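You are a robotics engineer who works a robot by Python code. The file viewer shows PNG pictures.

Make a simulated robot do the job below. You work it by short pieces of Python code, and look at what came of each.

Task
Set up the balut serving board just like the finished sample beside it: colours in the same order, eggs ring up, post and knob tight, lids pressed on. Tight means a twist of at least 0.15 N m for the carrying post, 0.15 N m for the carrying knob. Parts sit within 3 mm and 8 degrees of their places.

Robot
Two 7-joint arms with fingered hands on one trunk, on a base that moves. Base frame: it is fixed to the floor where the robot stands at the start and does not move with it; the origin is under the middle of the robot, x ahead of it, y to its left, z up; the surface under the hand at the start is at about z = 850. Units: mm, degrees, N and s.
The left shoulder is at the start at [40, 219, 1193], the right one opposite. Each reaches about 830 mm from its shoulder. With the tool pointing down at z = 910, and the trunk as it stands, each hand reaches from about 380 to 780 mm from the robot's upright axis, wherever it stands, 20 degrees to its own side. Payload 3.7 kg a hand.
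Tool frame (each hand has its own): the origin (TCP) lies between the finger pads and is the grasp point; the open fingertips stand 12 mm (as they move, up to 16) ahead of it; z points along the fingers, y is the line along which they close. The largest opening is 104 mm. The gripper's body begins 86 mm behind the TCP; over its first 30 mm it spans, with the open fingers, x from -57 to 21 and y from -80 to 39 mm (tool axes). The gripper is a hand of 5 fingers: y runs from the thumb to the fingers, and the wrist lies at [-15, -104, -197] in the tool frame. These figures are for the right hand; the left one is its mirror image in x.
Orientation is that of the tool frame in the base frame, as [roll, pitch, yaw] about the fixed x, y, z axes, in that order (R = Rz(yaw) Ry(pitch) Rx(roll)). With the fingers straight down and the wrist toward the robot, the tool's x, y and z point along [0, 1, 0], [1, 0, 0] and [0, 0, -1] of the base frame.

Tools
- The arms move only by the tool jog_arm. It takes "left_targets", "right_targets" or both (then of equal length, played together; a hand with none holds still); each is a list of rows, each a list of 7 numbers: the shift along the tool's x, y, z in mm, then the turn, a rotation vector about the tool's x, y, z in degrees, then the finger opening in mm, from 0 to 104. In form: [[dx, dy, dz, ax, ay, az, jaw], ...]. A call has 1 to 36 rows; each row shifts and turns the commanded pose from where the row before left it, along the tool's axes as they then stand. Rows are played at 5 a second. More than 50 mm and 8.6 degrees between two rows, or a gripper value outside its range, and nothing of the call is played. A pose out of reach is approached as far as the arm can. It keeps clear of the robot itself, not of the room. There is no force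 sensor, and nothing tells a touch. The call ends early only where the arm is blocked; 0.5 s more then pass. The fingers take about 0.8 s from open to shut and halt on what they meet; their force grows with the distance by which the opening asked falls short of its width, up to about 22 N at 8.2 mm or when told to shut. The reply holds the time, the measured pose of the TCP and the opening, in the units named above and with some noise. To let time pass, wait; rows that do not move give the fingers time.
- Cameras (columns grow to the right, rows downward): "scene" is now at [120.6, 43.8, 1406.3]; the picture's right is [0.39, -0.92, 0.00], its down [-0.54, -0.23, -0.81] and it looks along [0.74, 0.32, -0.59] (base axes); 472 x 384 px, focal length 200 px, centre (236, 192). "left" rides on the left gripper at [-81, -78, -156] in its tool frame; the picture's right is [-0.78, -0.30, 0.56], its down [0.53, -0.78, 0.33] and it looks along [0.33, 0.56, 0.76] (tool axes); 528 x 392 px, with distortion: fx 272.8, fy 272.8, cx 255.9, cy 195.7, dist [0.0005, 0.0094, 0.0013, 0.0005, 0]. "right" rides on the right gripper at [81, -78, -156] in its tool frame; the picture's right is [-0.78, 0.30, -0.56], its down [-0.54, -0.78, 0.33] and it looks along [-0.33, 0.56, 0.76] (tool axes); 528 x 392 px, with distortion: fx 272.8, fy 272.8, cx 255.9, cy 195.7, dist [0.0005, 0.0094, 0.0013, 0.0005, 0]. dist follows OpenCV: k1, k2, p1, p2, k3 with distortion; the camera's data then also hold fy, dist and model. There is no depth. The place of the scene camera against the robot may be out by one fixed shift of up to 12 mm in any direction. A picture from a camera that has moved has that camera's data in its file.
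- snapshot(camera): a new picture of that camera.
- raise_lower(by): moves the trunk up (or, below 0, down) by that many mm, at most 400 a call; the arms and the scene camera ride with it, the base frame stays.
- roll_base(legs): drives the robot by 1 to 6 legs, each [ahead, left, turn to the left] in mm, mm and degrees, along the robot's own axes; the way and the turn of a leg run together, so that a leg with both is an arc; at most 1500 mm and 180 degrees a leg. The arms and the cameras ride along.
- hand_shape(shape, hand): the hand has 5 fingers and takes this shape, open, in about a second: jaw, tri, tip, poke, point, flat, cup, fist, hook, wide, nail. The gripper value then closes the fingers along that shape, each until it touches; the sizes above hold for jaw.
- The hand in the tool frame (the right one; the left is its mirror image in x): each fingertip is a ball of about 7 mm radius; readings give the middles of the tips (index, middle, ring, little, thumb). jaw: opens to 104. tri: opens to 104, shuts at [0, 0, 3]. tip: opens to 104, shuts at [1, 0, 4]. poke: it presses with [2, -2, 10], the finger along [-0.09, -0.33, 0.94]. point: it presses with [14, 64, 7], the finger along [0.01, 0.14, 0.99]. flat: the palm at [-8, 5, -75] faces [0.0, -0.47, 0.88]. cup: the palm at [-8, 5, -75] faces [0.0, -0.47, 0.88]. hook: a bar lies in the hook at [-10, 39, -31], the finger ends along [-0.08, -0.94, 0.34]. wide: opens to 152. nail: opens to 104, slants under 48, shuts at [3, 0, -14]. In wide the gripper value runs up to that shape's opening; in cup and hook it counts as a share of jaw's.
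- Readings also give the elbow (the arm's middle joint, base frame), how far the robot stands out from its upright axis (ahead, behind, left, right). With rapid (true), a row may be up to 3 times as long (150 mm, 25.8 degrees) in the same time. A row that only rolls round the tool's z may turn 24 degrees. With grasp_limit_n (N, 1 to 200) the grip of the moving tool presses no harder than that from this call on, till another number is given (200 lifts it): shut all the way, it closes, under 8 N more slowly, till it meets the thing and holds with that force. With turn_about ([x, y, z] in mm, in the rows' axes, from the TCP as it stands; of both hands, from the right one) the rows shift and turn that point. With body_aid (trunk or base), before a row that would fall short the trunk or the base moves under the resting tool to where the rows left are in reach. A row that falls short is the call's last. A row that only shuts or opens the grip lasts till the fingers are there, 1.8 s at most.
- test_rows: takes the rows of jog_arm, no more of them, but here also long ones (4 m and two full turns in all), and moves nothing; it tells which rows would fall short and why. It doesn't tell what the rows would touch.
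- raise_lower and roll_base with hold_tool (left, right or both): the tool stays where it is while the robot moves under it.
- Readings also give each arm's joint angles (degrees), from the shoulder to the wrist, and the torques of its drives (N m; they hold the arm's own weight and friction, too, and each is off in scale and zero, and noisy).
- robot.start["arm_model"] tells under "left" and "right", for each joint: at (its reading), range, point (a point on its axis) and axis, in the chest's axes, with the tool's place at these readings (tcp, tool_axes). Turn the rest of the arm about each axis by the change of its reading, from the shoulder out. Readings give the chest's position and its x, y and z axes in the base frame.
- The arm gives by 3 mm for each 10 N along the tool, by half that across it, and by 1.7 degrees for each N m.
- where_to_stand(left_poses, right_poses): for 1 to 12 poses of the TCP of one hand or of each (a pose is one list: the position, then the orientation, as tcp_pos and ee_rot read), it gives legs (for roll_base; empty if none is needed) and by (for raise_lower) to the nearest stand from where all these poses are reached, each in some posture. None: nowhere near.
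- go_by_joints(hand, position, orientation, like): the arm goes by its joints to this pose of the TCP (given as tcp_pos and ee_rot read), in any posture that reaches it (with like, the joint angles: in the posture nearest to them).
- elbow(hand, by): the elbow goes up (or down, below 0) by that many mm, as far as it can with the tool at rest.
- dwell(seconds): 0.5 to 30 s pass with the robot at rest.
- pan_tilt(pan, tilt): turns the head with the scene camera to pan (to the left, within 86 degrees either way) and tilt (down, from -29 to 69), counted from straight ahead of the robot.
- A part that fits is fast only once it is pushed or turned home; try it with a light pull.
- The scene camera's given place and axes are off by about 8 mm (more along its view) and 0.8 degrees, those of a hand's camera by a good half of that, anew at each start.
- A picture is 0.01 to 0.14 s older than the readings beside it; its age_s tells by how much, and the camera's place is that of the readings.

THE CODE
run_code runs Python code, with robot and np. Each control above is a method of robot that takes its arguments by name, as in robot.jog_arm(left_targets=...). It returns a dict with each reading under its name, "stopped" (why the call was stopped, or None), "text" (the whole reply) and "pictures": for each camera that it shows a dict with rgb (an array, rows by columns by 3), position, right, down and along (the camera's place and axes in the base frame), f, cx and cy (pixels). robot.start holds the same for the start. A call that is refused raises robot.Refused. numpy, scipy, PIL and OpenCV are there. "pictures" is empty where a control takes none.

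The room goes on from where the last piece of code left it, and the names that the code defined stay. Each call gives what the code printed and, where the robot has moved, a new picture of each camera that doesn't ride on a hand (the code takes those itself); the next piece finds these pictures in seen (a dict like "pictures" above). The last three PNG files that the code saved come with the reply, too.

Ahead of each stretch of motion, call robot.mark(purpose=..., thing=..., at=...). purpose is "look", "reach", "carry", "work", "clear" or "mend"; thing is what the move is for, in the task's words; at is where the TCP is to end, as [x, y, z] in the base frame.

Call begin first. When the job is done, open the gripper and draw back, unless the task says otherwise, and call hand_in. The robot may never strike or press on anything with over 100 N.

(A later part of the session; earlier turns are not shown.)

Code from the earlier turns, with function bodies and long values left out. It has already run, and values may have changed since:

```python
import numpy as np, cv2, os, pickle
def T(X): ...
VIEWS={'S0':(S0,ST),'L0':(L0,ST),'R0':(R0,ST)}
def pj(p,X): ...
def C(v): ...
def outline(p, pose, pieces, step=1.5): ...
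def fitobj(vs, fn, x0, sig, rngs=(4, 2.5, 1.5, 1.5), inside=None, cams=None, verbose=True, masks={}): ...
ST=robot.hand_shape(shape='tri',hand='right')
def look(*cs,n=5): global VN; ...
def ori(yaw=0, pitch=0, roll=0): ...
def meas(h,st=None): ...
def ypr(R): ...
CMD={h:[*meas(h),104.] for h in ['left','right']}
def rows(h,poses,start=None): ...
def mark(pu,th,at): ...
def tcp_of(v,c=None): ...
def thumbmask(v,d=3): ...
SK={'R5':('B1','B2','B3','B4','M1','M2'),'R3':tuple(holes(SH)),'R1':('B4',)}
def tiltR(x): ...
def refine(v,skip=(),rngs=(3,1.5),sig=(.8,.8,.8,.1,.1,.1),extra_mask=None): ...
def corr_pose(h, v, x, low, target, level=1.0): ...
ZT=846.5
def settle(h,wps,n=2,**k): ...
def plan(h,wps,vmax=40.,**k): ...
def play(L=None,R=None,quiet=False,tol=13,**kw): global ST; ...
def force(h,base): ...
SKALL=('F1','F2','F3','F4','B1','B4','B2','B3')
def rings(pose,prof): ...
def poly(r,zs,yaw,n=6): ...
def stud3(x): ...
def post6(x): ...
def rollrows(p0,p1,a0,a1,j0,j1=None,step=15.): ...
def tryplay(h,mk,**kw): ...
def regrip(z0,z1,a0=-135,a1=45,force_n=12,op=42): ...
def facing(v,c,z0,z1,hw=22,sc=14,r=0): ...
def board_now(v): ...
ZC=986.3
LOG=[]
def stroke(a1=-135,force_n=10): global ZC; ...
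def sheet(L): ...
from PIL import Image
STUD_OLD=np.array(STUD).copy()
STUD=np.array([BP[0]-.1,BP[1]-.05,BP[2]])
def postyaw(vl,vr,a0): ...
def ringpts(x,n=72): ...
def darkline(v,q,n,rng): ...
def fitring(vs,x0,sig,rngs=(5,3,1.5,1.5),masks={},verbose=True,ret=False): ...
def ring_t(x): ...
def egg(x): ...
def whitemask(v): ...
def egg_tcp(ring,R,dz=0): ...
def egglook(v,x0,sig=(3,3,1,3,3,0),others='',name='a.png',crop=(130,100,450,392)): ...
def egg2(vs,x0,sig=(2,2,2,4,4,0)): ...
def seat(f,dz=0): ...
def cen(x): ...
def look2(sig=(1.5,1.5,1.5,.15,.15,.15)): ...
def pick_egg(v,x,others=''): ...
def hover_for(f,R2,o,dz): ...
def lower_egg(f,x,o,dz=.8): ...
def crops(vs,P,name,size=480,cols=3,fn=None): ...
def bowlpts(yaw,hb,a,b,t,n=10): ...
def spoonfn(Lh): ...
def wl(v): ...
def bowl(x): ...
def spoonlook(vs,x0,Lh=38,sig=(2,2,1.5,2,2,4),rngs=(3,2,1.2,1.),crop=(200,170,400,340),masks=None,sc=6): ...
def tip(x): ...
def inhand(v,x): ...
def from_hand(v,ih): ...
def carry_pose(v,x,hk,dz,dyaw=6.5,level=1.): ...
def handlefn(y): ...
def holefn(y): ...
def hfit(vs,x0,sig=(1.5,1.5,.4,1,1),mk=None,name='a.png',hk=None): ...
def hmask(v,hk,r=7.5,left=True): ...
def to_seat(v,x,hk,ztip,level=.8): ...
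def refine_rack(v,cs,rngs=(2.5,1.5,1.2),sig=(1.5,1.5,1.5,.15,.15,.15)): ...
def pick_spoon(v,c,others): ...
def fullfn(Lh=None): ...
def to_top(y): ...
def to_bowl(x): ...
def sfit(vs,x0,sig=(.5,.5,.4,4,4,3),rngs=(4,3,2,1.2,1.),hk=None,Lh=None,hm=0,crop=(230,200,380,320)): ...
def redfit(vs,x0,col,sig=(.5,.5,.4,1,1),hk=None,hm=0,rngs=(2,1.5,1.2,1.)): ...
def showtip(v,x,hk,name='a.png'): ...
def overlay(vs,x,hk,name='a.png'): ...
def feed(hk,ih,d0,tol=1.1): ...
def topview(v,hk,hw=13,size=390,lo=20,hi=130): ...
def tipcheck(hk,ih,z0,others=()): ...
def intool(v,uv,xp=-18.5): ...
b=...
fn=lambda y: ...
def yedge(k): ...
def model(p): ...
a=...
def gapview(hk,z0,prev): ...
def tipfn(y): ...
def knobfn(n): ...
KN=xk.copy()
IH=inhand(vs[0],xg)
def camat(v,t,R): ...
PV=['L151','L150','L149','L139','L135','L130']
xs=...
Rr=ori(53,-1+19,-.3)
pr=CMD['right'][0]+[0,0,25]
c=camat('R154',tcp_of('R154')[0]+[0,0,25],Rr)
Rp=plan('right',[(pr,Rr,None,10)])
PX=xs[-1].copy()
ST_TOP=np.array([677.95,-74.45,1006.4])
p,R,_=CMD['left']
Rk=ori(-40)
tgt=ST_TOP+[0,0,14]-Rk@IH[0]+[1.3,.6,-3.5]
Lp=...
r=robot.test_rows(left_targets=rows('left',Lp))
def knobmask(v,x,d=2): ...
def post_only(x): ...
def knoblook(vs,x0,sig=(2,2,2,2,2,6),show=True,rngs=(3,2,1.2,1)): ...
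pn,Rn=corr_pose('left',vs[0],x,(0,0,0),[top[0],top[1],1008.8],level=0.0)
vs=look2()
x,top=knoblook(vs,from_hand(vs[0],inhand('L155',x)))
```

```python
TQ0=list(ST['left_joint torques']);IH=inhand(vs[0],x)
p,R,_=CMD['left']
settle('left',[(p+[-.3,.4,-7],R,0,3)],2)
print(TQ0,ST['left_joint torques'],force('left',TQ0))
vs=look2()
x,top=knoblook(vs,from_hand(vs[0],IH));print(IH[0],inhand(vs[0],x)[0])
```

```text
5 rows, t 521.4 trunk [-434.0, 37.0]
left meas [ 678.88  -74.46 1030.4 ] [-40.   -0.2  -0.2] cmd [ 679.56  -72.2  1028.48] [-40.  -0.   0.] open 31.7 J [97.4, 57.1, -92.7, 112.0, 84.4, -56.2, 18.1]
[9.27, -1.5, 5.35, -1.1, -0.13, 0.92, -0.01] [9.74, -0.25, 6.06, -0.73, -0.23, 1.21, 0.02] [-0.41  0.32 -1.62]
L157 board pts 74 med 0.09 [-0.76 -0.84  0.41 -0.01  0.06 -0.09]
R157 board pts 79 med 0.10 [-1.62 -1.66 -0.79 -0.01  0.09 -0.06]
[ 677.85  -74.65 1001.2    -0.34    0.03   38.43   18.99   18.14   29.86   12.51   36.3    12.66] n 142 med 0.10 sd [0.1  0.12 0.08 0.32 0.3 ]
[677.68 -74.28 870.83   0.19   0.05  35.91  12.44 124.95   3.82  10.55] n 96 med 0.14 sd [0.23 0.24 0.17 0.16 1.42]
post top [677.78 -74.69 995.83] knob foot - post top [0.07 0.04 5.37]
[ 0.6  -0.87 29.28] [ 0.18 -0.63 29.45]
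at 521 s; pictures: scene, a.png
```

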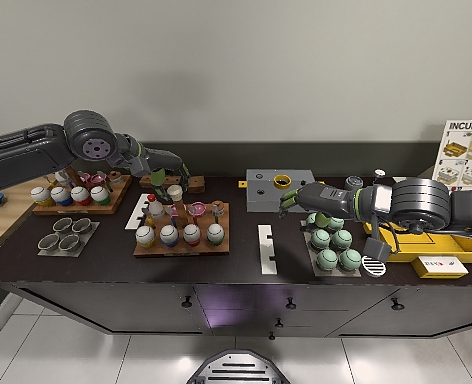

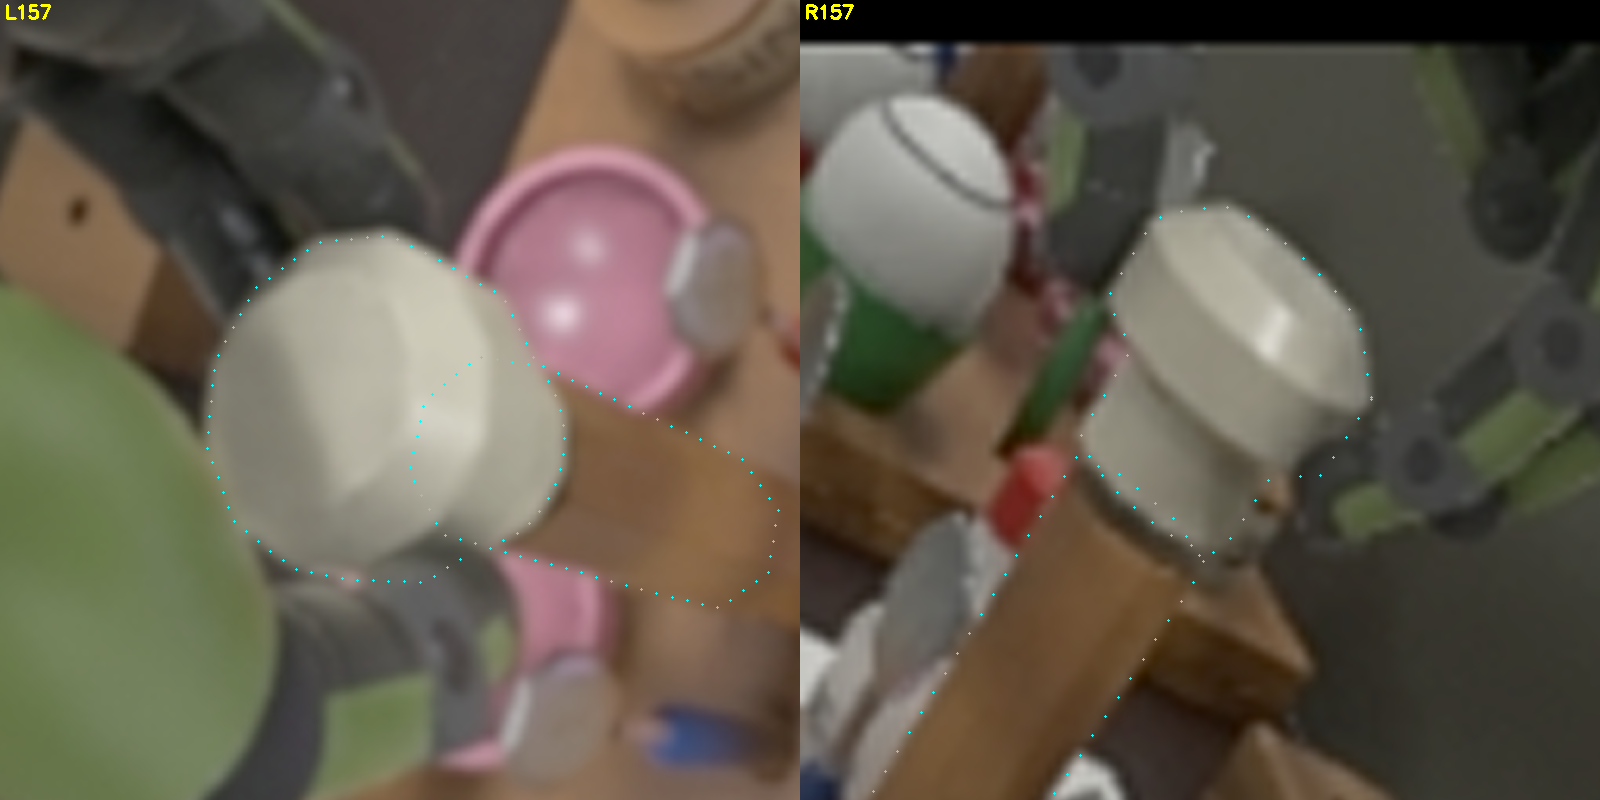

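```python
print(STUD_OLD,ZC)
for vs_ in LOG:
    t,R=tcp_of(vs_[0]);print(vs_[0],t,ypr(R))
print([ (k,type(v)) for k,v in enumerate(VIEWS['L157'])])
for v in ['L%d'%i for i in range(64,78)]+['L155','L156','L157']:
    if v in VIEWS:
        t,R=tcp_of(v);st=VIEWS[v][1]
        try: print(v,t,ypr(R),T(st['left_tcp_pos']),st['left_opening'],st['left_joint torques'])
        except Exception as e: print(v,t,ypr(R),st)
```

```text
[663.85 -65.8  870.83] 982.6999999999998
L69 [662.24 -65.77 988.58] [-134.92    0.61    0.27]
L70 [662.75 -66.43 988.28] [-134.68    0.76    0.51]
L71 [662.25 -66.38 987.82] [-134.91    0.34    0.49]
L72 [664.24 -65.31 986.17] [-134.78    0.12    0.23]
L73 [662.7  -65.77 986.38] [-134.98    0.24    0.02]
L74 [663.03 -65.46 986.02] [-134.65    0.04    0.19]
L75 [663.01 -65.76 983.38] [-134.89    0.21    0.28]
[(0, <class 'dict'>), (1, <class 'dict'>)]
L64 [661.43 -67.13 992.28] [-90.06   1.18   0.19] [662.55 -65.54 992.7 ] 16.1 [9.0, -1.43, 4.54, 0.94, 0.94, -0.13, 0.06]
L65 [661.96 -65.63 991.73] [-134.89    1.27    0.44] [664.  -65.7 992.9] 15.4 [9.89, -0.8, 3.42, -0.01, 0.31, 0.27, -0.16]
L66 [665.8  -66.58 992.19] [45.12 -0.07 -0.12] [664.59 -66.38 992.4 ] 41.2 [10.36, -0.7, 4.48, -0.58, -0.43, -0.64, -0.04]
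L67 [662.54 -66.7  990.  ] [-134.88    0.34    0.43] [663.93 -66.65 990.6 ] 18.0 [11.17, -0.55, 3.83, -0.28, 0.47, -0.26, 0.0]
L68 [662.98 -67.37 989.08] [-75.27   0.32  -0.01] [663.5  -67.44 988.7 ] 17.1 [9.06, -0.44, 4.58, -1.12, 0.12, 0.42, -0.14]
L69 [662.24 -65.77 988.58] [-134.92    0.61    0.27] [663.32 -65.53 987.9 ] 16.7 [10.84, -0.85, 3.59, -0.32, 0.25, 0.19, -0.15]
L70 [662.75 -66.43 988.28] [-134.68    0.76    0.51] [664.31 -66.26 988.4 ] 18.6 [11.1, -1.66, 3.94, -0.06, 0.37, 0.82, -0.15]
L71 [662.25 -66.38 987.82] [-134.91    0.34    0.49] [662.76 -66.6  988.3 ] 16.3 [11.76, -0.07, 3.92, -0.55, 0.18, -0.07, -0.02]
L72 [664.24 -65.31 986.17] [-134.78    0.12    0.23] [664.16 -64.8  987.3 ] 20.8 [11.71, -1.56, 4.64, -0.07, 0.8, 0.38, -0.11]
L73 [662.7  -65.77 986.38] [-134.98    0.24    0.02] [663.13 -65.45 986.3 ] 17.3 [10.69, -0.66, 3.67, -0.23, 0.29, 0.74, -0.15]
L74 [663.03 -65.46 986.02] [-134.65    0.04    0.19] [665.03 -65.05 986.4 ] 17.2 [11.46, -1.84, 4.55, -0.25, 0.77, 0.58, -0.14]
L75 [663.01 -65.76 983.38] [-134.89    0.21    0.28] [665.78 -65.58 983.8 ] 12.7 [13.11, -1.62, 5.32, -0.35, 0.71, 0.84, -0.18]
L76 [676.72 -76.84 984.5 ] [-103.15    0.22   -0.18] [678.67 -76.54 984.8 ] 19.4 [11.28, 0.38, 5.29, -0.14, 0.62, 0.18, 0.0]
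L77 [677.4  -77.   985.06] [-122.77    0.33    0.12] [678.8  -76.49 985.3 ] 15.0 [12.0, 0.48, 4.2, 0.79, 0.57, -1.11, -0.02]
L155 [ 677.65  -77.72 1049.16] [-40.26  -0.18  -0.24] [ 677.25  -76.82 1049.5 ] 31.9 [9.66, -0.96, 5.34, -0.97, -0.12, 0.92, 0.02]
L156 [ 678.58  -75.98 1038.92] [-40.21  -0.14  -0.22] [ 679.78  -75.7  1039.7 ] 31.9 [9.27, -1.5, 5.35, -1.1, -0.13, 0.92, -0.01]
L157 [ 678.36  -75.17 1030.65] [-40.22  -0.19  -0.21] [ 678.88  -74.46 1030.4 ] 31.7 [9.74, -0.25, 6.06, -0.73, -0.23, 1.21, 0.02]
at 521 s; pictures: none, as the robot has not moved
```

```python
mark('work','carrying knob',[679.2,-74.6,1025])
p=CMD['left'][0]
Lp=rollrows(p,[679.2,-74.4,1024.8],-40,-135,0,step=16)
print(robot.test_rows(left_targets=rows('left',Lp))['text'][:100])
play(L=Lp)
def kcheck(x,dyaw=0,show=True):
    vs=look('left','right');b=board_now(vs[1]);print('board moved',b,ST['left_joint torques'],ST['left_opening'])
    for k in vs: SK[k]=SKALL;refine(k,SKALL,sig=(1.5,1.5,1.5,.15,.15,.15))
    x0=np.r_[677.8,-74.6,x[2],0,0,(x[5]+dyaw)]
    x,top=knoblook(vs,x0,sig=(1,1,1.5,1,1,6),show=show)
    t,R=tcp_of(vs[0]);print('tcp',t,ypr(R),'foot in tool',R.T@(x[:3]-t),'knob yaw - hand yaw',(x[5]-ypr(R)[0])%30)
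    KLOG.append((vs,x.copy(),top));return vs,x,top
KLOG=[];print((x[5]+40.2)%30)
vs,x,top=kcheck(x,-95)
```

```text
every row is in reach
left fingertips at the last pose, as now bent (base frame): [[639.0, 172.0, 10
7 rows, t 523.3 trunk [-434.0, 37.0]
left meas [ 678.11  -75.55 1030.4 ] [-135.2    0.4   -0.1] cmd [ 679.2  -74.4 1024.8] [-135.   -0.    0.] open 32.3 J [88.9, 33.4, -81.9, 68.1, 123.8, -101.7, -94.5]
18.630126028624076
board moved [2.18 3.1  0.11] [12.43, -1.21, 4.14, 0.81, 0.72, 0.5, -0.05] 32.3
L158 board pts 61 med 0.08 [-0.34  0.69 -0.01 -0.    0.01 -0.15]
R158 board pts 70 med 0.10 [-1.36 -1.62 -0.85 -0.03  0.1  -0.05]
[ 677.77  -75.   1000.93    0.15   -0.4   -52.89   18.99   18.14   29.86   12.51   36.3    12.66] n 134 med 0.11 sd [0.13 0.12 0.1  0.4  0.3 ]
[677.22 -75.06 870.83   0.02   0.2   32.2   12.44 124.95   3.82  10.55] n 108 med 0.20 sd [0.21 0.33 0.25 0.2  1.  ]
post top [677.65 -75.1  995.83] knob foot - post top [0.12 0.1  5.1 ]
tcp [ 677.21  -76.43 1029.88] [-135.27    0.32   -0.11] foot in tool [-0.57 -1.56 28.94] knob yaw - hand yaw 22.37883162579749
at 523 s; pictures: scene, a.png
```

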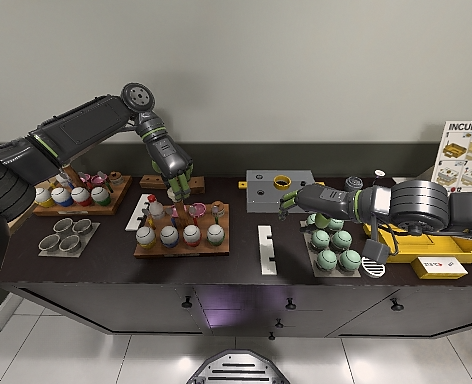

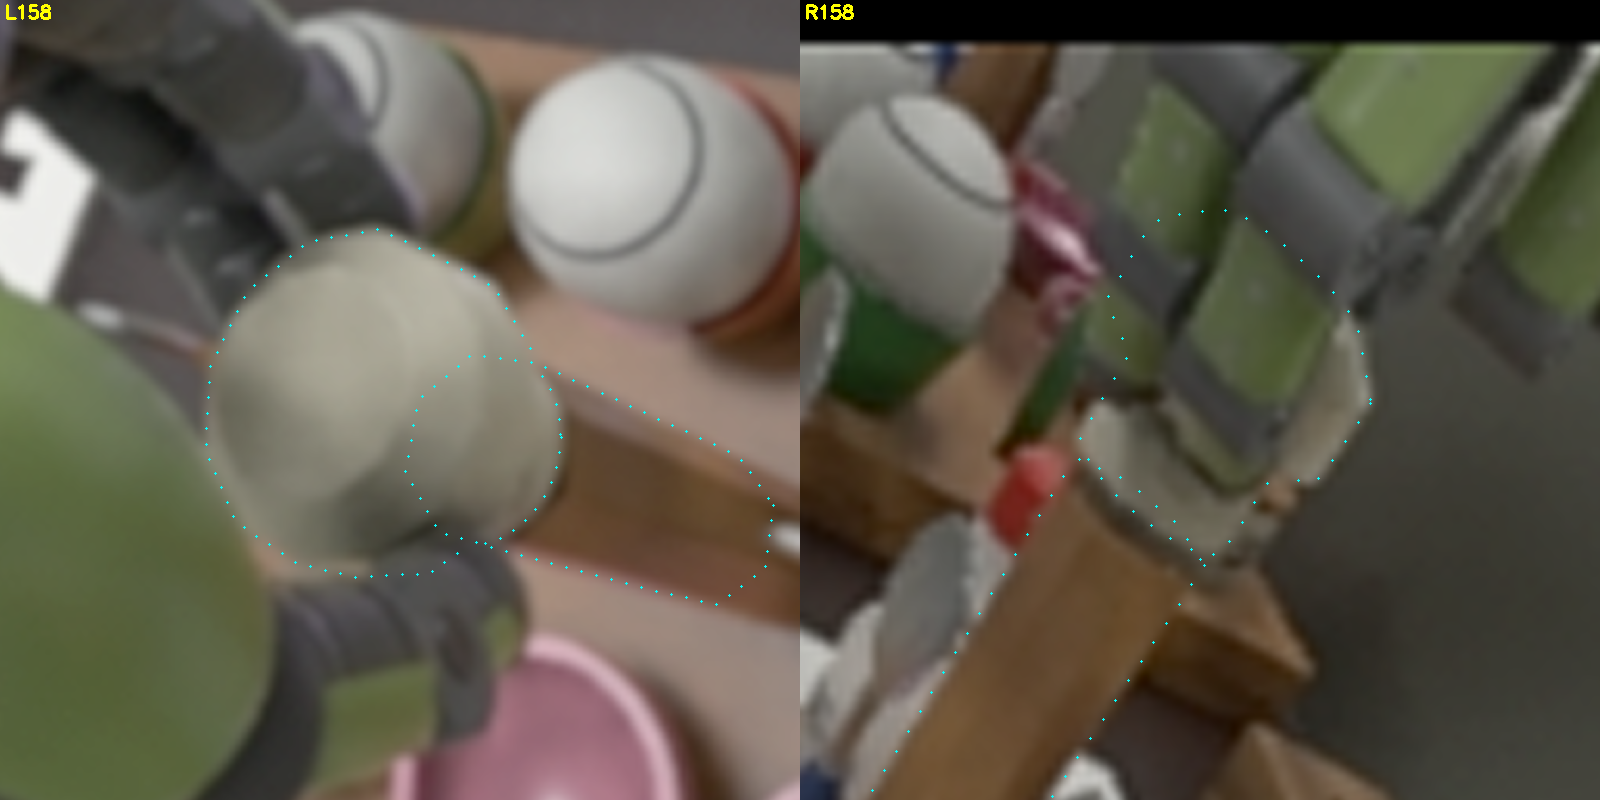

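```python
B0=board_now('R157');print('baseline',B0)
A45=np.array([677.9,-73.0]);A135=np.array([679.2,-73.6])
def kstroke(zf,a1=-135,fn=8,op=46,a0=45):
    p,Rg,_=CMD['left'];y=ypr(Rg)[0]
    cp=lambda a:np.r_[A45+(A135-A45)*(45-a)/180,zf+32-2.7-2.3*(45-a)/180]
    play(L=[(p,Rg,op)]+rollrows(p,cp(a0),y,a0,op,step=21),quiet=True)
    TQ=list(ST['left_joint torques']);play(L=[(CMD['left'][0],CMD['left'][1],0)],quiet=True,grasp_limit_n=fn)
    v=look('left');print('grip',ST['left_opening'],ST['left_fingertips'][0],ST['left_fingertips'][1],ST['left_fingertips'][4],meas('left')[0],v)
    play(L=rollrows(cp(a0),cp(a1)-[0,0,1.25*(a0-a1)/360],a0,a1,0,step=18));print('tips',[ST['left_fingertips'][i] for i in (0,1,4)])
kstroke(x[2])
vs,x,top=kcheck(x,-180)
```

```text
baseline [2.27 2.99 0.13]
grip 33.3 [-9.4, 22.6, 3.7] [9.4, 23.0, 3.8] [0.8, -23.2, 2.9] [ 677.12  -74.28 1033.6 ] L159
11 rows, t 531.3 trunk [-434.0, 37.0]
left meas [ 677.38  -75.47 1031.8 ] [-135.     0.7    0.1] cmd [ 679.2   -73.6  1027.31] [-135.   -0.    0.] open 32.3 J [90.4, 33.7, -84.2, 67.8, 125.7, -100.9, -95.3]
tips [[-9.4, 22.6, 3.7], [8.3, 22.1, 3.8], [-1.1, -23.1, 3.6]]
board moved [2.09 3.13 0.11] [11.28, -1.68, 4.04, 0.24, 0.65, 0.65, -0.16] 32.3
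L160 board pts 60 med 0.05 [-1.59  0.85 -0.36  0.04  0.08  0.07]
R160 board pts 68 med 0.10 [-1.38 -1.76 -0.84 -0.02  0.08 -0.05]
[ 678.05  -74.97 1000.42    0.25    0.12 -232.83   18.99   18.14   29.86   12.51   36.3    12.66] n 135 med 0.22 sd [0.13 0.13 0.11 0.42 0.32]
[677.56 -74.45 870.83  -0.03   0.18  38.09  12.44 124.95   3.82  10.55] n 104 med 0.28 sd [0.21 0.35 0.29 0.13 1.03]
post top [677.95 -74.39 995.83] knob foot - post top [ 0.1  -0.58  4.59]
tcp [ 678.21  -75.07 1032.25] [-134.9     0.73    0.08] foot in tool [-0.23 -0.36 31.84] knob yaw - hand yaw 22.069918984797738
at 531 s; pictures: scene, a.png
```

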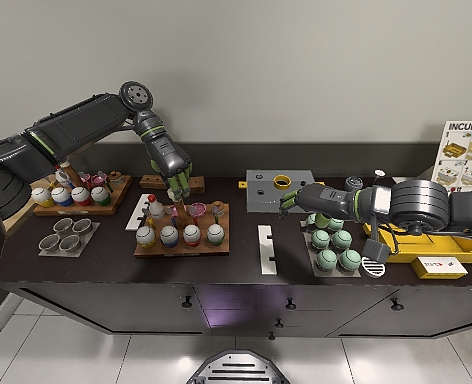

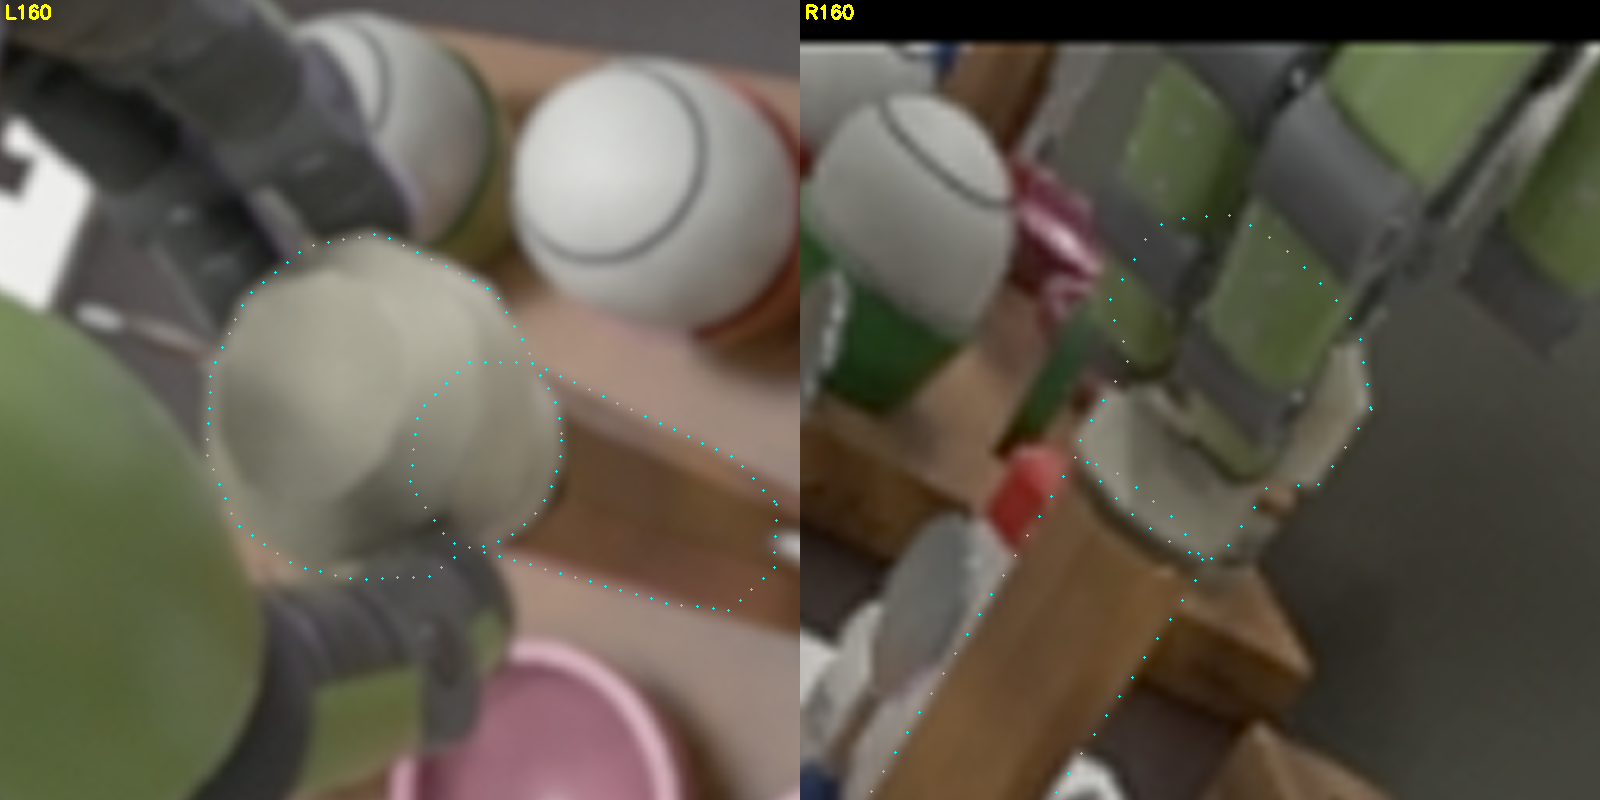

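```python
def kok():
    (v0,x0_,t0),(v1,x1,t1)=KLOG[-2:]
    b=board_now(v1[1])-B0
    return np.hypot(*b[:2])<1.2 and abs(b[2])<.5 and 30<ST['left_opening']<35
for i in range(4):
    kstroke(x[2])
    vs,x,top=kcheck(x,-180)
    if not kok(): print('check');break
print([round(k[1][2]-995.8,2) for k in KLOG])
```

```text
grip 32.0 [-8.3, 21.7, 3.7] [8.7, 21.9, 3.4] [0.2, -23.9, 3.2] [ 677.65  -74.82 1033.5 ] L161
11 rows, t 538.8 trunk [-434.0, 37.0]
left meas [ 678.77  -76.04 1032.  ] [-134.71    0.9     0.4 ] cmd [ 679.2   -73.6  1026.79] [-135.   -0.    0.] open 30.3 J [90.6, 34.0, -85.1, 68.0, 126.3, -100.1, -95.5]
tips [[-9.7, 21.4, 4.1], [8.7, 21.9, 3.4], [-0.7, -23.9, 3.1]]
board moved [2.22 2.97 0.11] [11.56, -1.77, 4.05, -0.19, 0.51, 0.66, -0.2] 30.3
L162 board pts 37 med 0.05 [-0.44 -0.41 -0.3  -0.04  0.01 -0.  ]
R162 board pts 67 med 0.10 [-1.44 -1.66 -0.78 -0.02  0.09 -0.04]
[ 677.92  -77.28 1000.22   -0.51   -0.14 -412.65   18.99   18.14   29.86   12.51   36.3    12.66] n 129 med 0.30 sd [0.12 0.13 0.13 0.41 0.3 ]
[677.57 -75.13 870.83  -0.02   0.16  31.57  12.44 124.95   3.82  10.55] n 112 med 0.24 sd [0.15 0.37 0.19 0.1  1.15]
post top [677.92 -75.09 995.83] knob foot - post top [-0.   -2.19  4.39]
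tcp [ 677.79  -77.93 1031.78] [-134.65    0.86    0.41] foot in tool [-0.59 -1.02 31.55] knob yaw - hand yaw 22.003407010595424
grip 32.7 [-9.0, 23.3, 4.5] [8.8, 23.1, 4.3] [-0.3, -23.5, 3.0] [ 678.17  -75.14 1034.4 ] L163
11 rows, t 546.0 trunk [-434.0, 37.0]
left meas [ 678.56  -74.98 1032.1 ] [-134.6    0.2    0.3] cmd [ 679.2   -73.6  1026.59] [-135.   -0.    0.] open 30.4 J [90.4, 34.0, -84.8, 68.5, 125.4, -99.9, -95.1]
tips [[-9.1, 22.0, 4.8], [8.9, 21.1, 3.9], [-0.6, -24.0, 3.2]]
board moved [2.25 3.09 0.13] [11.5, -1.85, 3.67, -0.03, 0.24, 1.01, -0.17] 30.4
L164 board pts 62 med 0.06 [-1.55  1.09  0.13  0.06  0.07 -0.04]
R164 board pts 70 med 0.11 [-1.38 -1.81 -0.89  0.01  0.11 -0.05]
[ 677.72  -74.66  999.23    1.02   -0.12 -589.1    18.99   18.14   29.86   12.51   36.3    12.66] n 128 med 0.20 sd [0.12 0.12 0.11 0.42 0.32]
[677.35 -75.14 870.83   0.03   0.18  33.53  12.44 124.95   3.82  10.55] n 100 med 0.15 sd [0.19 0.31 0.25 0.19 1.05]
post top [677.75 -75.21 995.83] knob foot - post top [-0.02  0.55  3.4 ]
tcp [ 677.27  -74.99 1032.27] [-134.64    0.1     0.29] foot in tool [-0.07 -0.61 33.05] knob yaw - hand yaw 25.538852983443803
grip 31.2 [-9.2, 22.9, 4.4] [8.8, 22.3, 3.9] [0.2, -24.7, 3.3] [ 678.    -74.75 1032.2 ] L165
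11 rows, t 553.3 trunk [-438.0, 33.0]
left meas [ 678.    -75.29 1031.5 ] [-135.     0.3    0. ] cmd [ 679.2  -73.6 1025.6] [-135.   -0.    0.] open 31.1 J [89.5, 34.0, -84.6, 68.7, 124.8, -99.8, -95.5]
tips [[-9.1, 21.9, 4.6], [8.7, 22.3, 3.6], [0.2, -24.7, 3.3]]
board moved [2.26 2.91 0.13] [11.41, 0.54, 4.25, -0.06, 0.38, 0.12, -0.02] 31.1
L166 board pts 61 med 0.06 [-0.24  0.12  0.71  0.01  0.01 -0.05]
R166 board pts 69 med 0.10 [-1.51 -1.57 -0.83 -0.01  0.09 -0.05]
[ 677.92  -74.24  998.5     0.12   -0.77 -764.79   18.99   18.14   29.86   12.51   36.3    12.66] n 129 med 0.18 sd [0.14 0.12 0.11 0.37 0.32]
[677.47 -74.9  870.83   0.16   0.06  33.02  12.44 124.95   3.82  10.55] n 98 med 0.15 sd [0.29 0.47 0.25 0.16 1.55]
post top [677.59 -75.24 995.83] knob foot - post top [0.33 1.   2.67]
tcp [ 676.72  -74.45 1030.86] [-135.03    0.28    0.05] foot in tool [ 0.68 -1.15 32.35] knob yaw - hand yaw 0.2392999962560225
grip 32.0 [-8.3, 23.6, 4.3] [8.7, 21.8, 4.3] [0.8, -23.7, 3.2] [ 677.06  -74.68 1030.5 ] L167
11 rows, t 560.5 trunk [-444.0, 27.0]
left meas [ 677.87  -74.81 1028.4 ] [-135.1    0.4    0.2] cmd [ 679.2   -73.6  1024.88] [-135.   -0.    0.] open 33.1 J [89.2, 34.2, -85.4, 68.7, 125.2, -99.1, -96.3]
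tips [[-7.7, 22.7, 4.0], [9.4, 21.7, 2.5], [0.8, -23.7, 3.2]]
board moved [1.5  1.16 0.04] [11.24, -0.59, 3.58, 0.38, 0.53, -0.35, 0.07] 33.1
L168 board pts 59 med 0.05 [-0.45  0.71  0.47  0.02  0.02 -0.07]
R168 board pts 66 med 0.10 [-1.39 -1.4   0.12  0.04  0.05 -0.  ]
[ 677.91  -74.41  997.89    0.81   -0.48 -943.89   18.99   18.14   29.86   12.51   36.3    12.66] n 139 med 0.16 sd [0.12 0.12 0.09 0.4  0.32]
[677.46 -74.87 870.83   0.     0.17  32.83  12.44 124.95   3.82  10.55] n 100 med 0.14 sd [0.19 0.34 0.29 0.13 0.92]
post top [677.83 -74.87 995.83] knob foot - post top [0.08 0.46 2.06]
tcp [ 677.14  -74.99 1028.92] [-135.09    0.5     0.04] foot in tool [ 0.11 -1.22 31.03] knob yaw - hand yaw 1.2037368898642171
check
[np.float64(5.13), np.float64(4.62), np.float64(4.42), np.float64(3.43), np.float64(2.7), np.float64(2.09)]
at 560 s; pictures: scene, a.png
```

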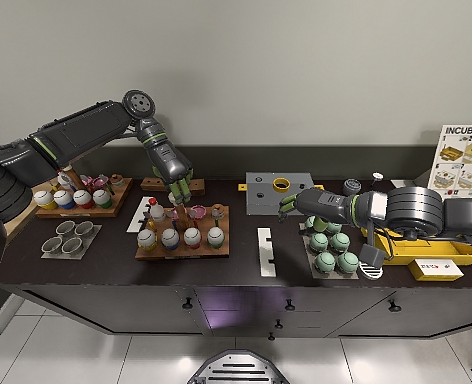

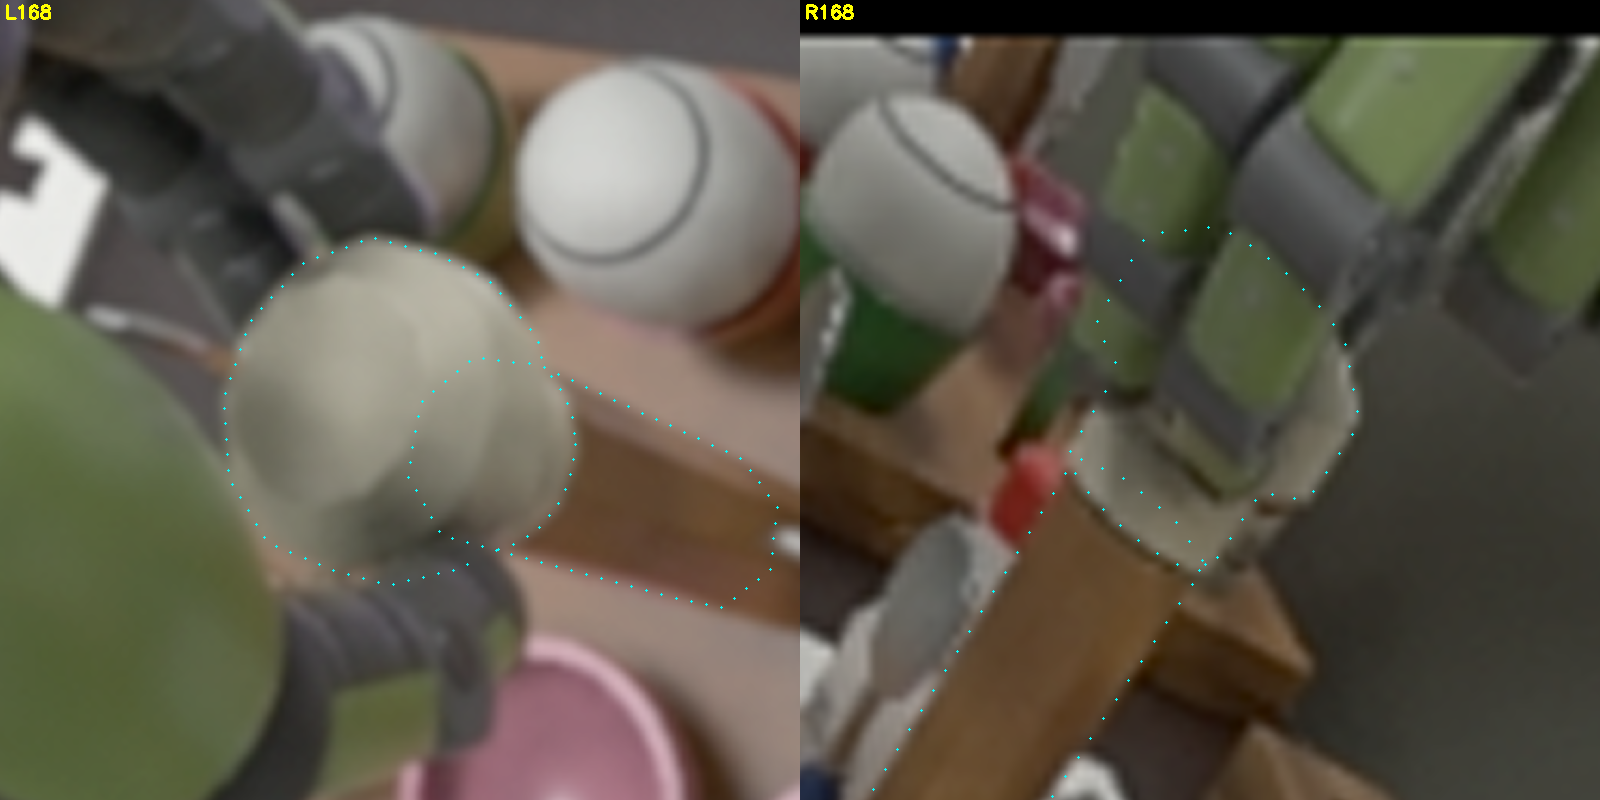

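```python
import matplotlib
matplotlib.use('Agg');import matplotlib.pyplot as plt
def gapprof(v):
    c=C(v);d=c['position'][:2]-np.array([677.8,-74.6]);a0=np.arctan2(d[1],d[0]);zs=np.arange(988,1008,.1);an=a0+np.radians(np.linspace(-45,25,21))
    P=np.stack(np.broadcast_arrays(677.8+12.2*np.cos(an)[None],-74.6+12.2*np.sin(an)[None],zs[:,None]),-1);uv=pj(c,P.reshape(-1,3)).reshape(len(zs),-1,2).astype(np.float32)
    im=cv2.remap(VIEWS[v][0]['rgb'].astype(np.float32),uv[...,0],uv[...,1],cv2.INTER_CUBIC);return zs,im.mean(1)
def gapplot(vl):
    fig,ax=plt.subplots(2,1,figsize=(12,10))
    for v in vl:
        z,p=gapprof(v);ax[0].plot(z,p[:,0],label=v);ax[1].plot(z,p[:,2],label=v)
    ax[0].legend();ax[0].grid();ax[1].grid();plt.savefig('a.png');plt.close()
gapplot(['R157']+[k[0][1] for k in KLOG])
# fixed things: overlay of two refined right views on the table plane
def planeview(v,z=ZT,v0=(540,900),w0=(-330,200),s=2.):
    V,W=np.meshgrid(np.arange(v0[1],v0[0],-1/s),np.arange(w0[1],w0[0],-1/s),indexing='ij');uv=pj(C(v),np.c_[V.ravel(),W.ravel(),np.full(V.size,z)]).reshape(*V.shape,2).astype(np.float32)
    return cv2.remap(VIEWS[v][0]['rgb'],uv[...,0],uv[...,1],cv2.INTER_CUBIC)
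a=planeview('R157').mean(2);b=planeview('R168').mean(2)
Image.fromarray(np.dstack([a,b,b]).astype(np.uint8)).save('b.png')
```

```text
Traceback (most recent call last):
  File "code228", line 1, in <module>
    import matplotlib
ModuleNotFoundError: No module named 'matplotlib'
at 560 s; pictures: none, as the robot has not moved
```

```python
def gapprof(v):
    c=C(v);d=c['position'][:2]-np.array([677.8,-74.6]);a0=np.arctan2(d[1],d[0]);zs=np.arange(988,1008,.1);an=a0+np.radians(np.linspace(-45,25,21))
    P=np.stack(np.broadcast_arrays(677.8+12.2*np.cos(an)[None],-74.6+12.2*np.sin(an)[None],zs[:,None]),-1);uv=pj(c,P.reshape(-1,3)).reshape(len(zs),-1,2).astype(np.float32)
    im=cv2.remap(VIEWS[v][0]['rgb'].astype(np.float32),uv[...,0],uv[...,1],cv2.INTER_CUBIC);return zs,im.mean(1)
def gapplot(vl,name='a.png'):
    im=np.full((1000,1200,3),255,np.uint8);cols=[(0,0,0),(255,0,0),(0,160,0),(0,0,255),(200,120,0),(200,0,200),(0,170,170),(120,120,120),(255,120,120),(100,200,0),(90,0,160),(0,90,90)]
    for z in range(988,1009): cv2.line(im,((z-988)*60,0),((z-988)*60,1000),(220,220,220),1);cv2.putText(im,str(z),((z-988)*60,995),0,.45,(0,0,0),1)
    for i,v in enumerate(vl):
        z,p=gapprof(v)
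        for ch,y0 in ((0,490),(2,980)): cv2.polylines(im,[np.c_[(z-988)*60,y0-3.2*p[:,ch]].astype(np.int32)],False,cols[i%12],2)
        cv2.putText(im,v,(10,20+20*i),0,.6,cols[i%12],2)
    Image.fromarray(im).save(name)
gapplot(['R157']+[k[0][1] for k in KLOG])
def planeview(v,z=ZT,v0=(540,900),w0=(-330,200),s=2.):
    V,W=np.meshgrid(np.arange(v0[1],v0[0],-1/s),np.arange(w0[1],w0[0],-1/s),indexing='ij');uv=pj(C(v),np.c_[V.ravel(),W.ravel(),np.full(V.size,z)]).reshape(*V.shape,2).astype(np.float32)
    return cv2.remap(VIEWS[v][0]['rgb'],uv[...,0],uv[...,1],cv2.INTER_CUBIC)
a=planeview('R157').mean(2);b=planeview('R168').mean(2)
Image.fromarray(np.dstack([a,b,b]).astype(np.uint8)).save('b.png')
```

```text
at 560 s; pictures: a.png, b.png
```

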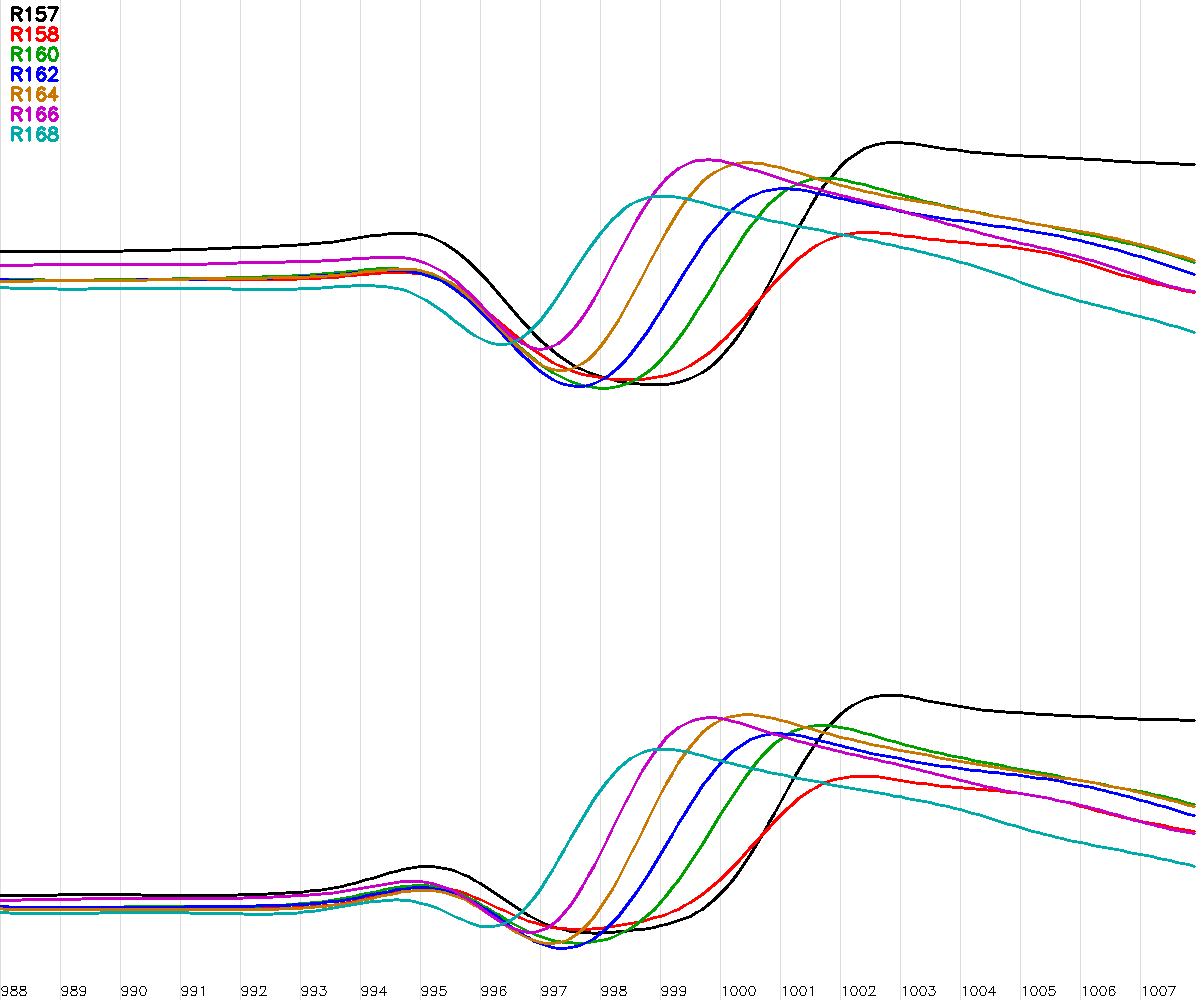

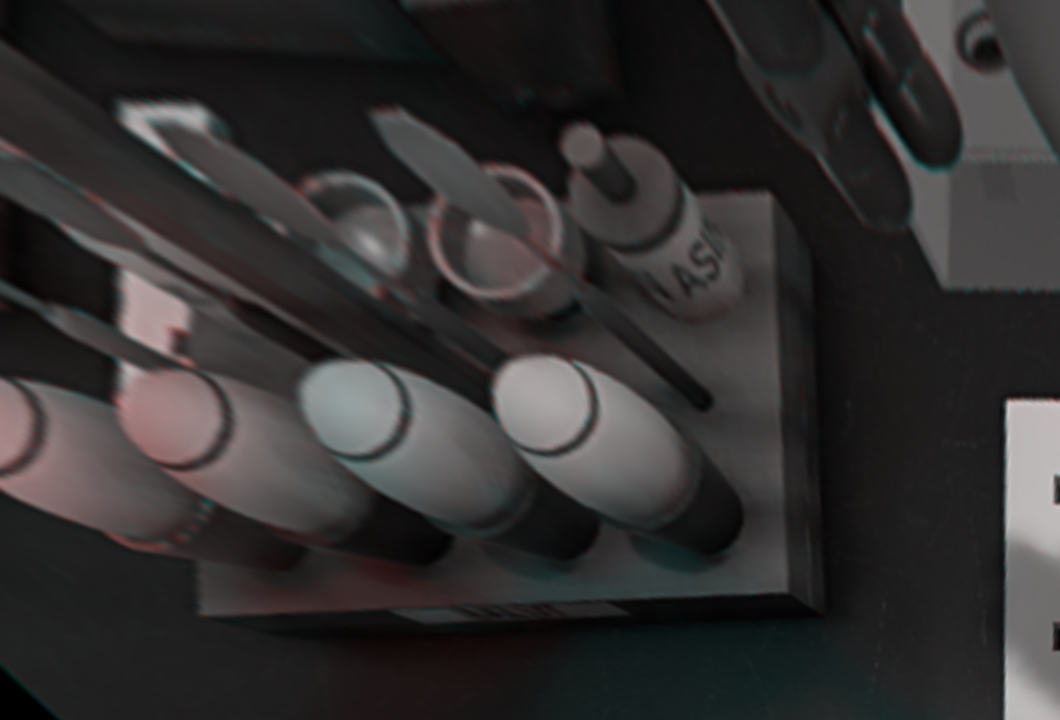

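```python
kstroke(x[2])
vs,x,top=kcheck(x,-180)
gapplot([k[0][1] for k in KLOG[-4:]],'b.png')
```

```text
grip 34.1 [-8.0, 23.2, 3.9] [8.2, 22.9, 3.4] [-0.2, -23.4, 3.3] [ 677.13  -75.04 1031.1 ] L169
11 rows, t 568.0 trunk [-448.0, 23.0]
left meas [ 678.89  -75.23 1030.3 ] [-135.    -0.1    0.5] cmd [ 679.2   -73.6  1024.26] [-135.   -0.    0.] open 33.0 J [88.5, 34.3, -84.4, 69.0, 124.0, -99.0, -96.1]
tips [[-8.7, 22.8, 4.4], [8.2, 22.9, 3.4], [-0.2, -23.4, 3.3]]
board moved [1.87 1.6  0.06] [11.7, -0.2, 3.52, -0.45, 0.13, 0.01, -0.13] 33.0
L170 board pts 61 med 0.05 [-1.03  1.   -0.55  0.08  0.05 -0.01]
R170 board pts 71 med 0.11 [-1.49 -1.21 -0.15  0.    0.06 -0.01]
[  678.04   -74.49   997.2      0.42    -0.15 -1123.25    18.99    18.14    29.86    12.51    36.3     12.66] n 138 med 0.17 sd [0.12 0.12 0.1  0.38 0.31]
[677.54 -74.73 870.83  -0.     0.16  32.05  12.44 124.95   3.82  10.55] n 101 med 0.16 sd [0.25 0.32 0.29 0.28 0.87]
post top [677.9  -74.73 995.83] knob foot - post top [0.14 0.23 1.37]
tcp [ 677.88  -74.6  1030.2 ] [-135.03    0.06    0.4 ] foot in tool [-0.2  -0.22 32.99] knob yaw - hand yaw 1.7794926066322887
at 568 s; pictures: scene, a.png, b.png
```

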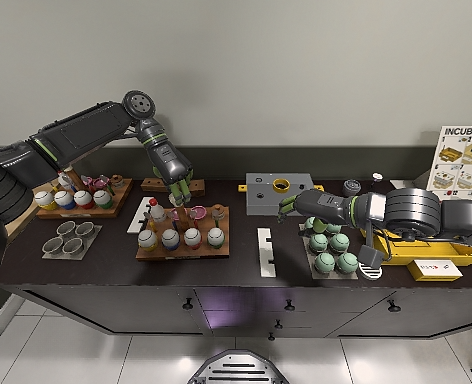

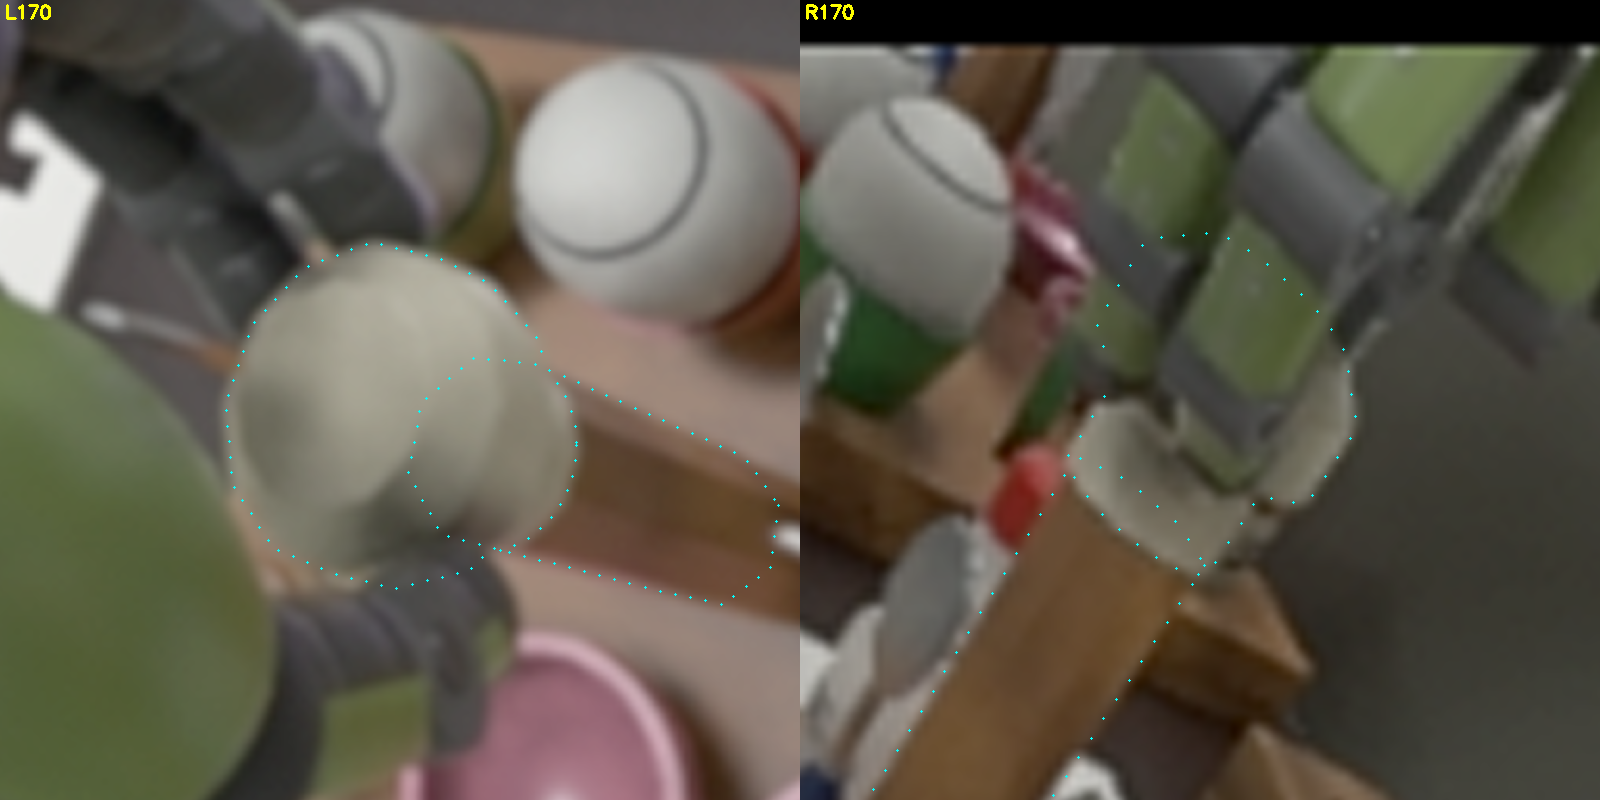

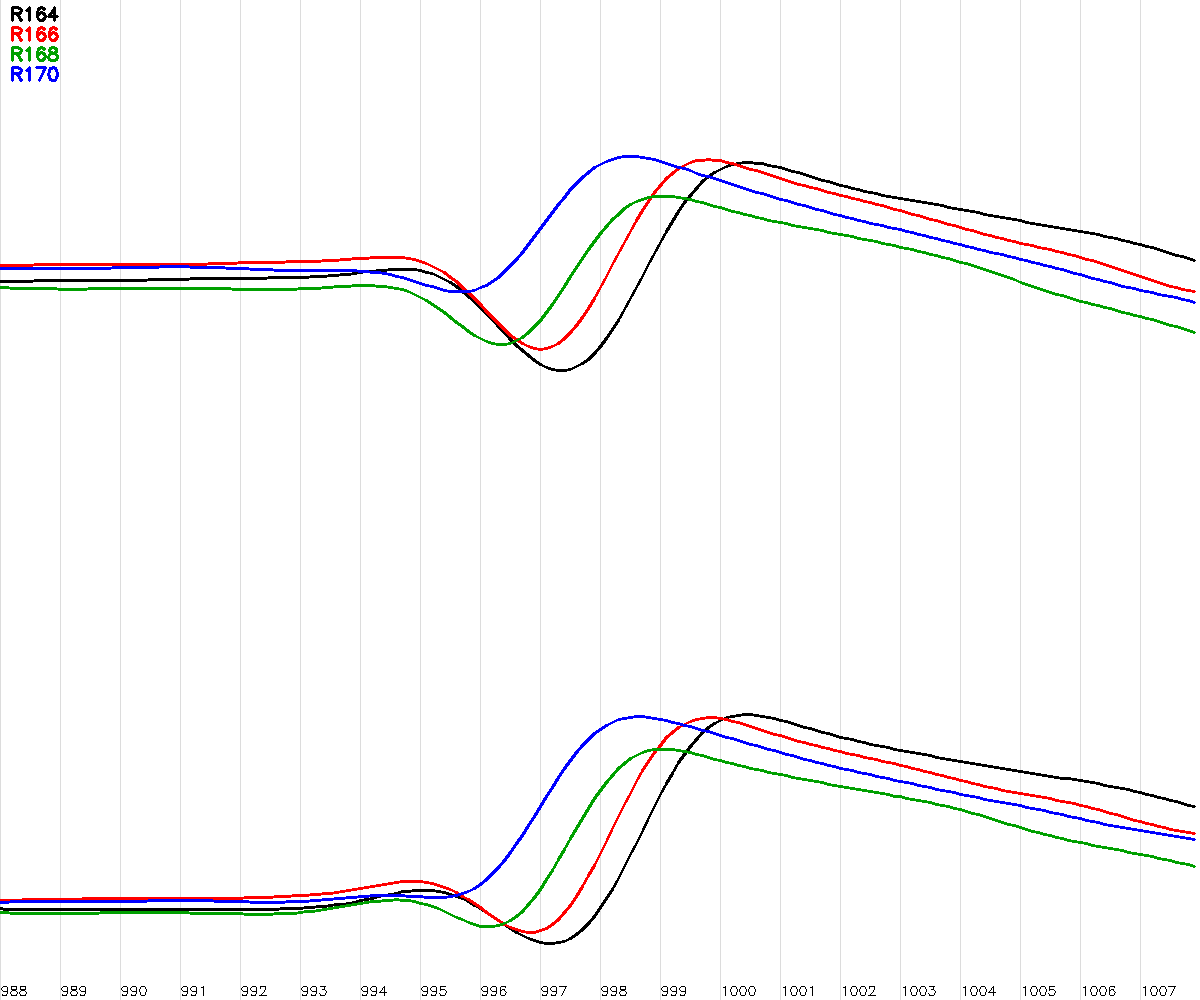

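```python
def relyaw(v,zf):
    SK[v]=SKALL
    import io,contextlib
    with contextlib.redirect_stdout(io.StringIO()): refine(v,SKALL,sig=(1.5,1.5,1.5,.15,.15,.15))
    hy=ypr(tcp_of(v)[1])[0];out=[]
    for y0 in (0,10,20):
        f=io.StringIO()
        with contextlib.redirect_stdout(f): xx=fitobj([v],knobfn(12),np.r_[677.8,-74.6,zf,0,0,hy+y0,KN[6:]],(2,2,.3,.3,.3,12,0,0,0,0,0,0),rngs=(2.5,1.5,1.,1.),masks={v:thumbmask(v)})
        out.append((float(f.getvalue().split('med')[1].split()[0]),(xx[5]-hy)%30,xx))
    out.sort(key=lambda a:a[0]);return out[0][1],hy,out[0][2],[(a,round(b,1)) for a,b,_ in out]
for v in ('L165','L166','L167','L168','L169','L170'): print(v,relyaw(v,998)[3])
```

```text
L165 [(0.21, np.float64(29.5)), (0.22, np.float64(30.0)), (0.23, np.float64(21.4))]
L166 [(0.12, np.float64(2.1)), (0.23, np.float64(10.1)), (0.3, np.float64(15.9))]
L167 [(0.18, np.float64(29.5)), (0.28, np.float64(10.0)), (0.28, np.float64(21.4))]
L168 [(0.17, np.float64(0.3)), (0.22, np.float64(9.4)), (0.23, np.float64(27.2))]
L169 [(0.15, np.float64(0.1)), (0.23, np.float64(11.4)), (0.25, np.float64(20.2))]
L170 [(0.17, np.float64(0.2)), (0.27, np.float64(10.2)), (0.27, np.float64(20.0))]
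at 568 s; pictures: none, as the robot has not moved
```

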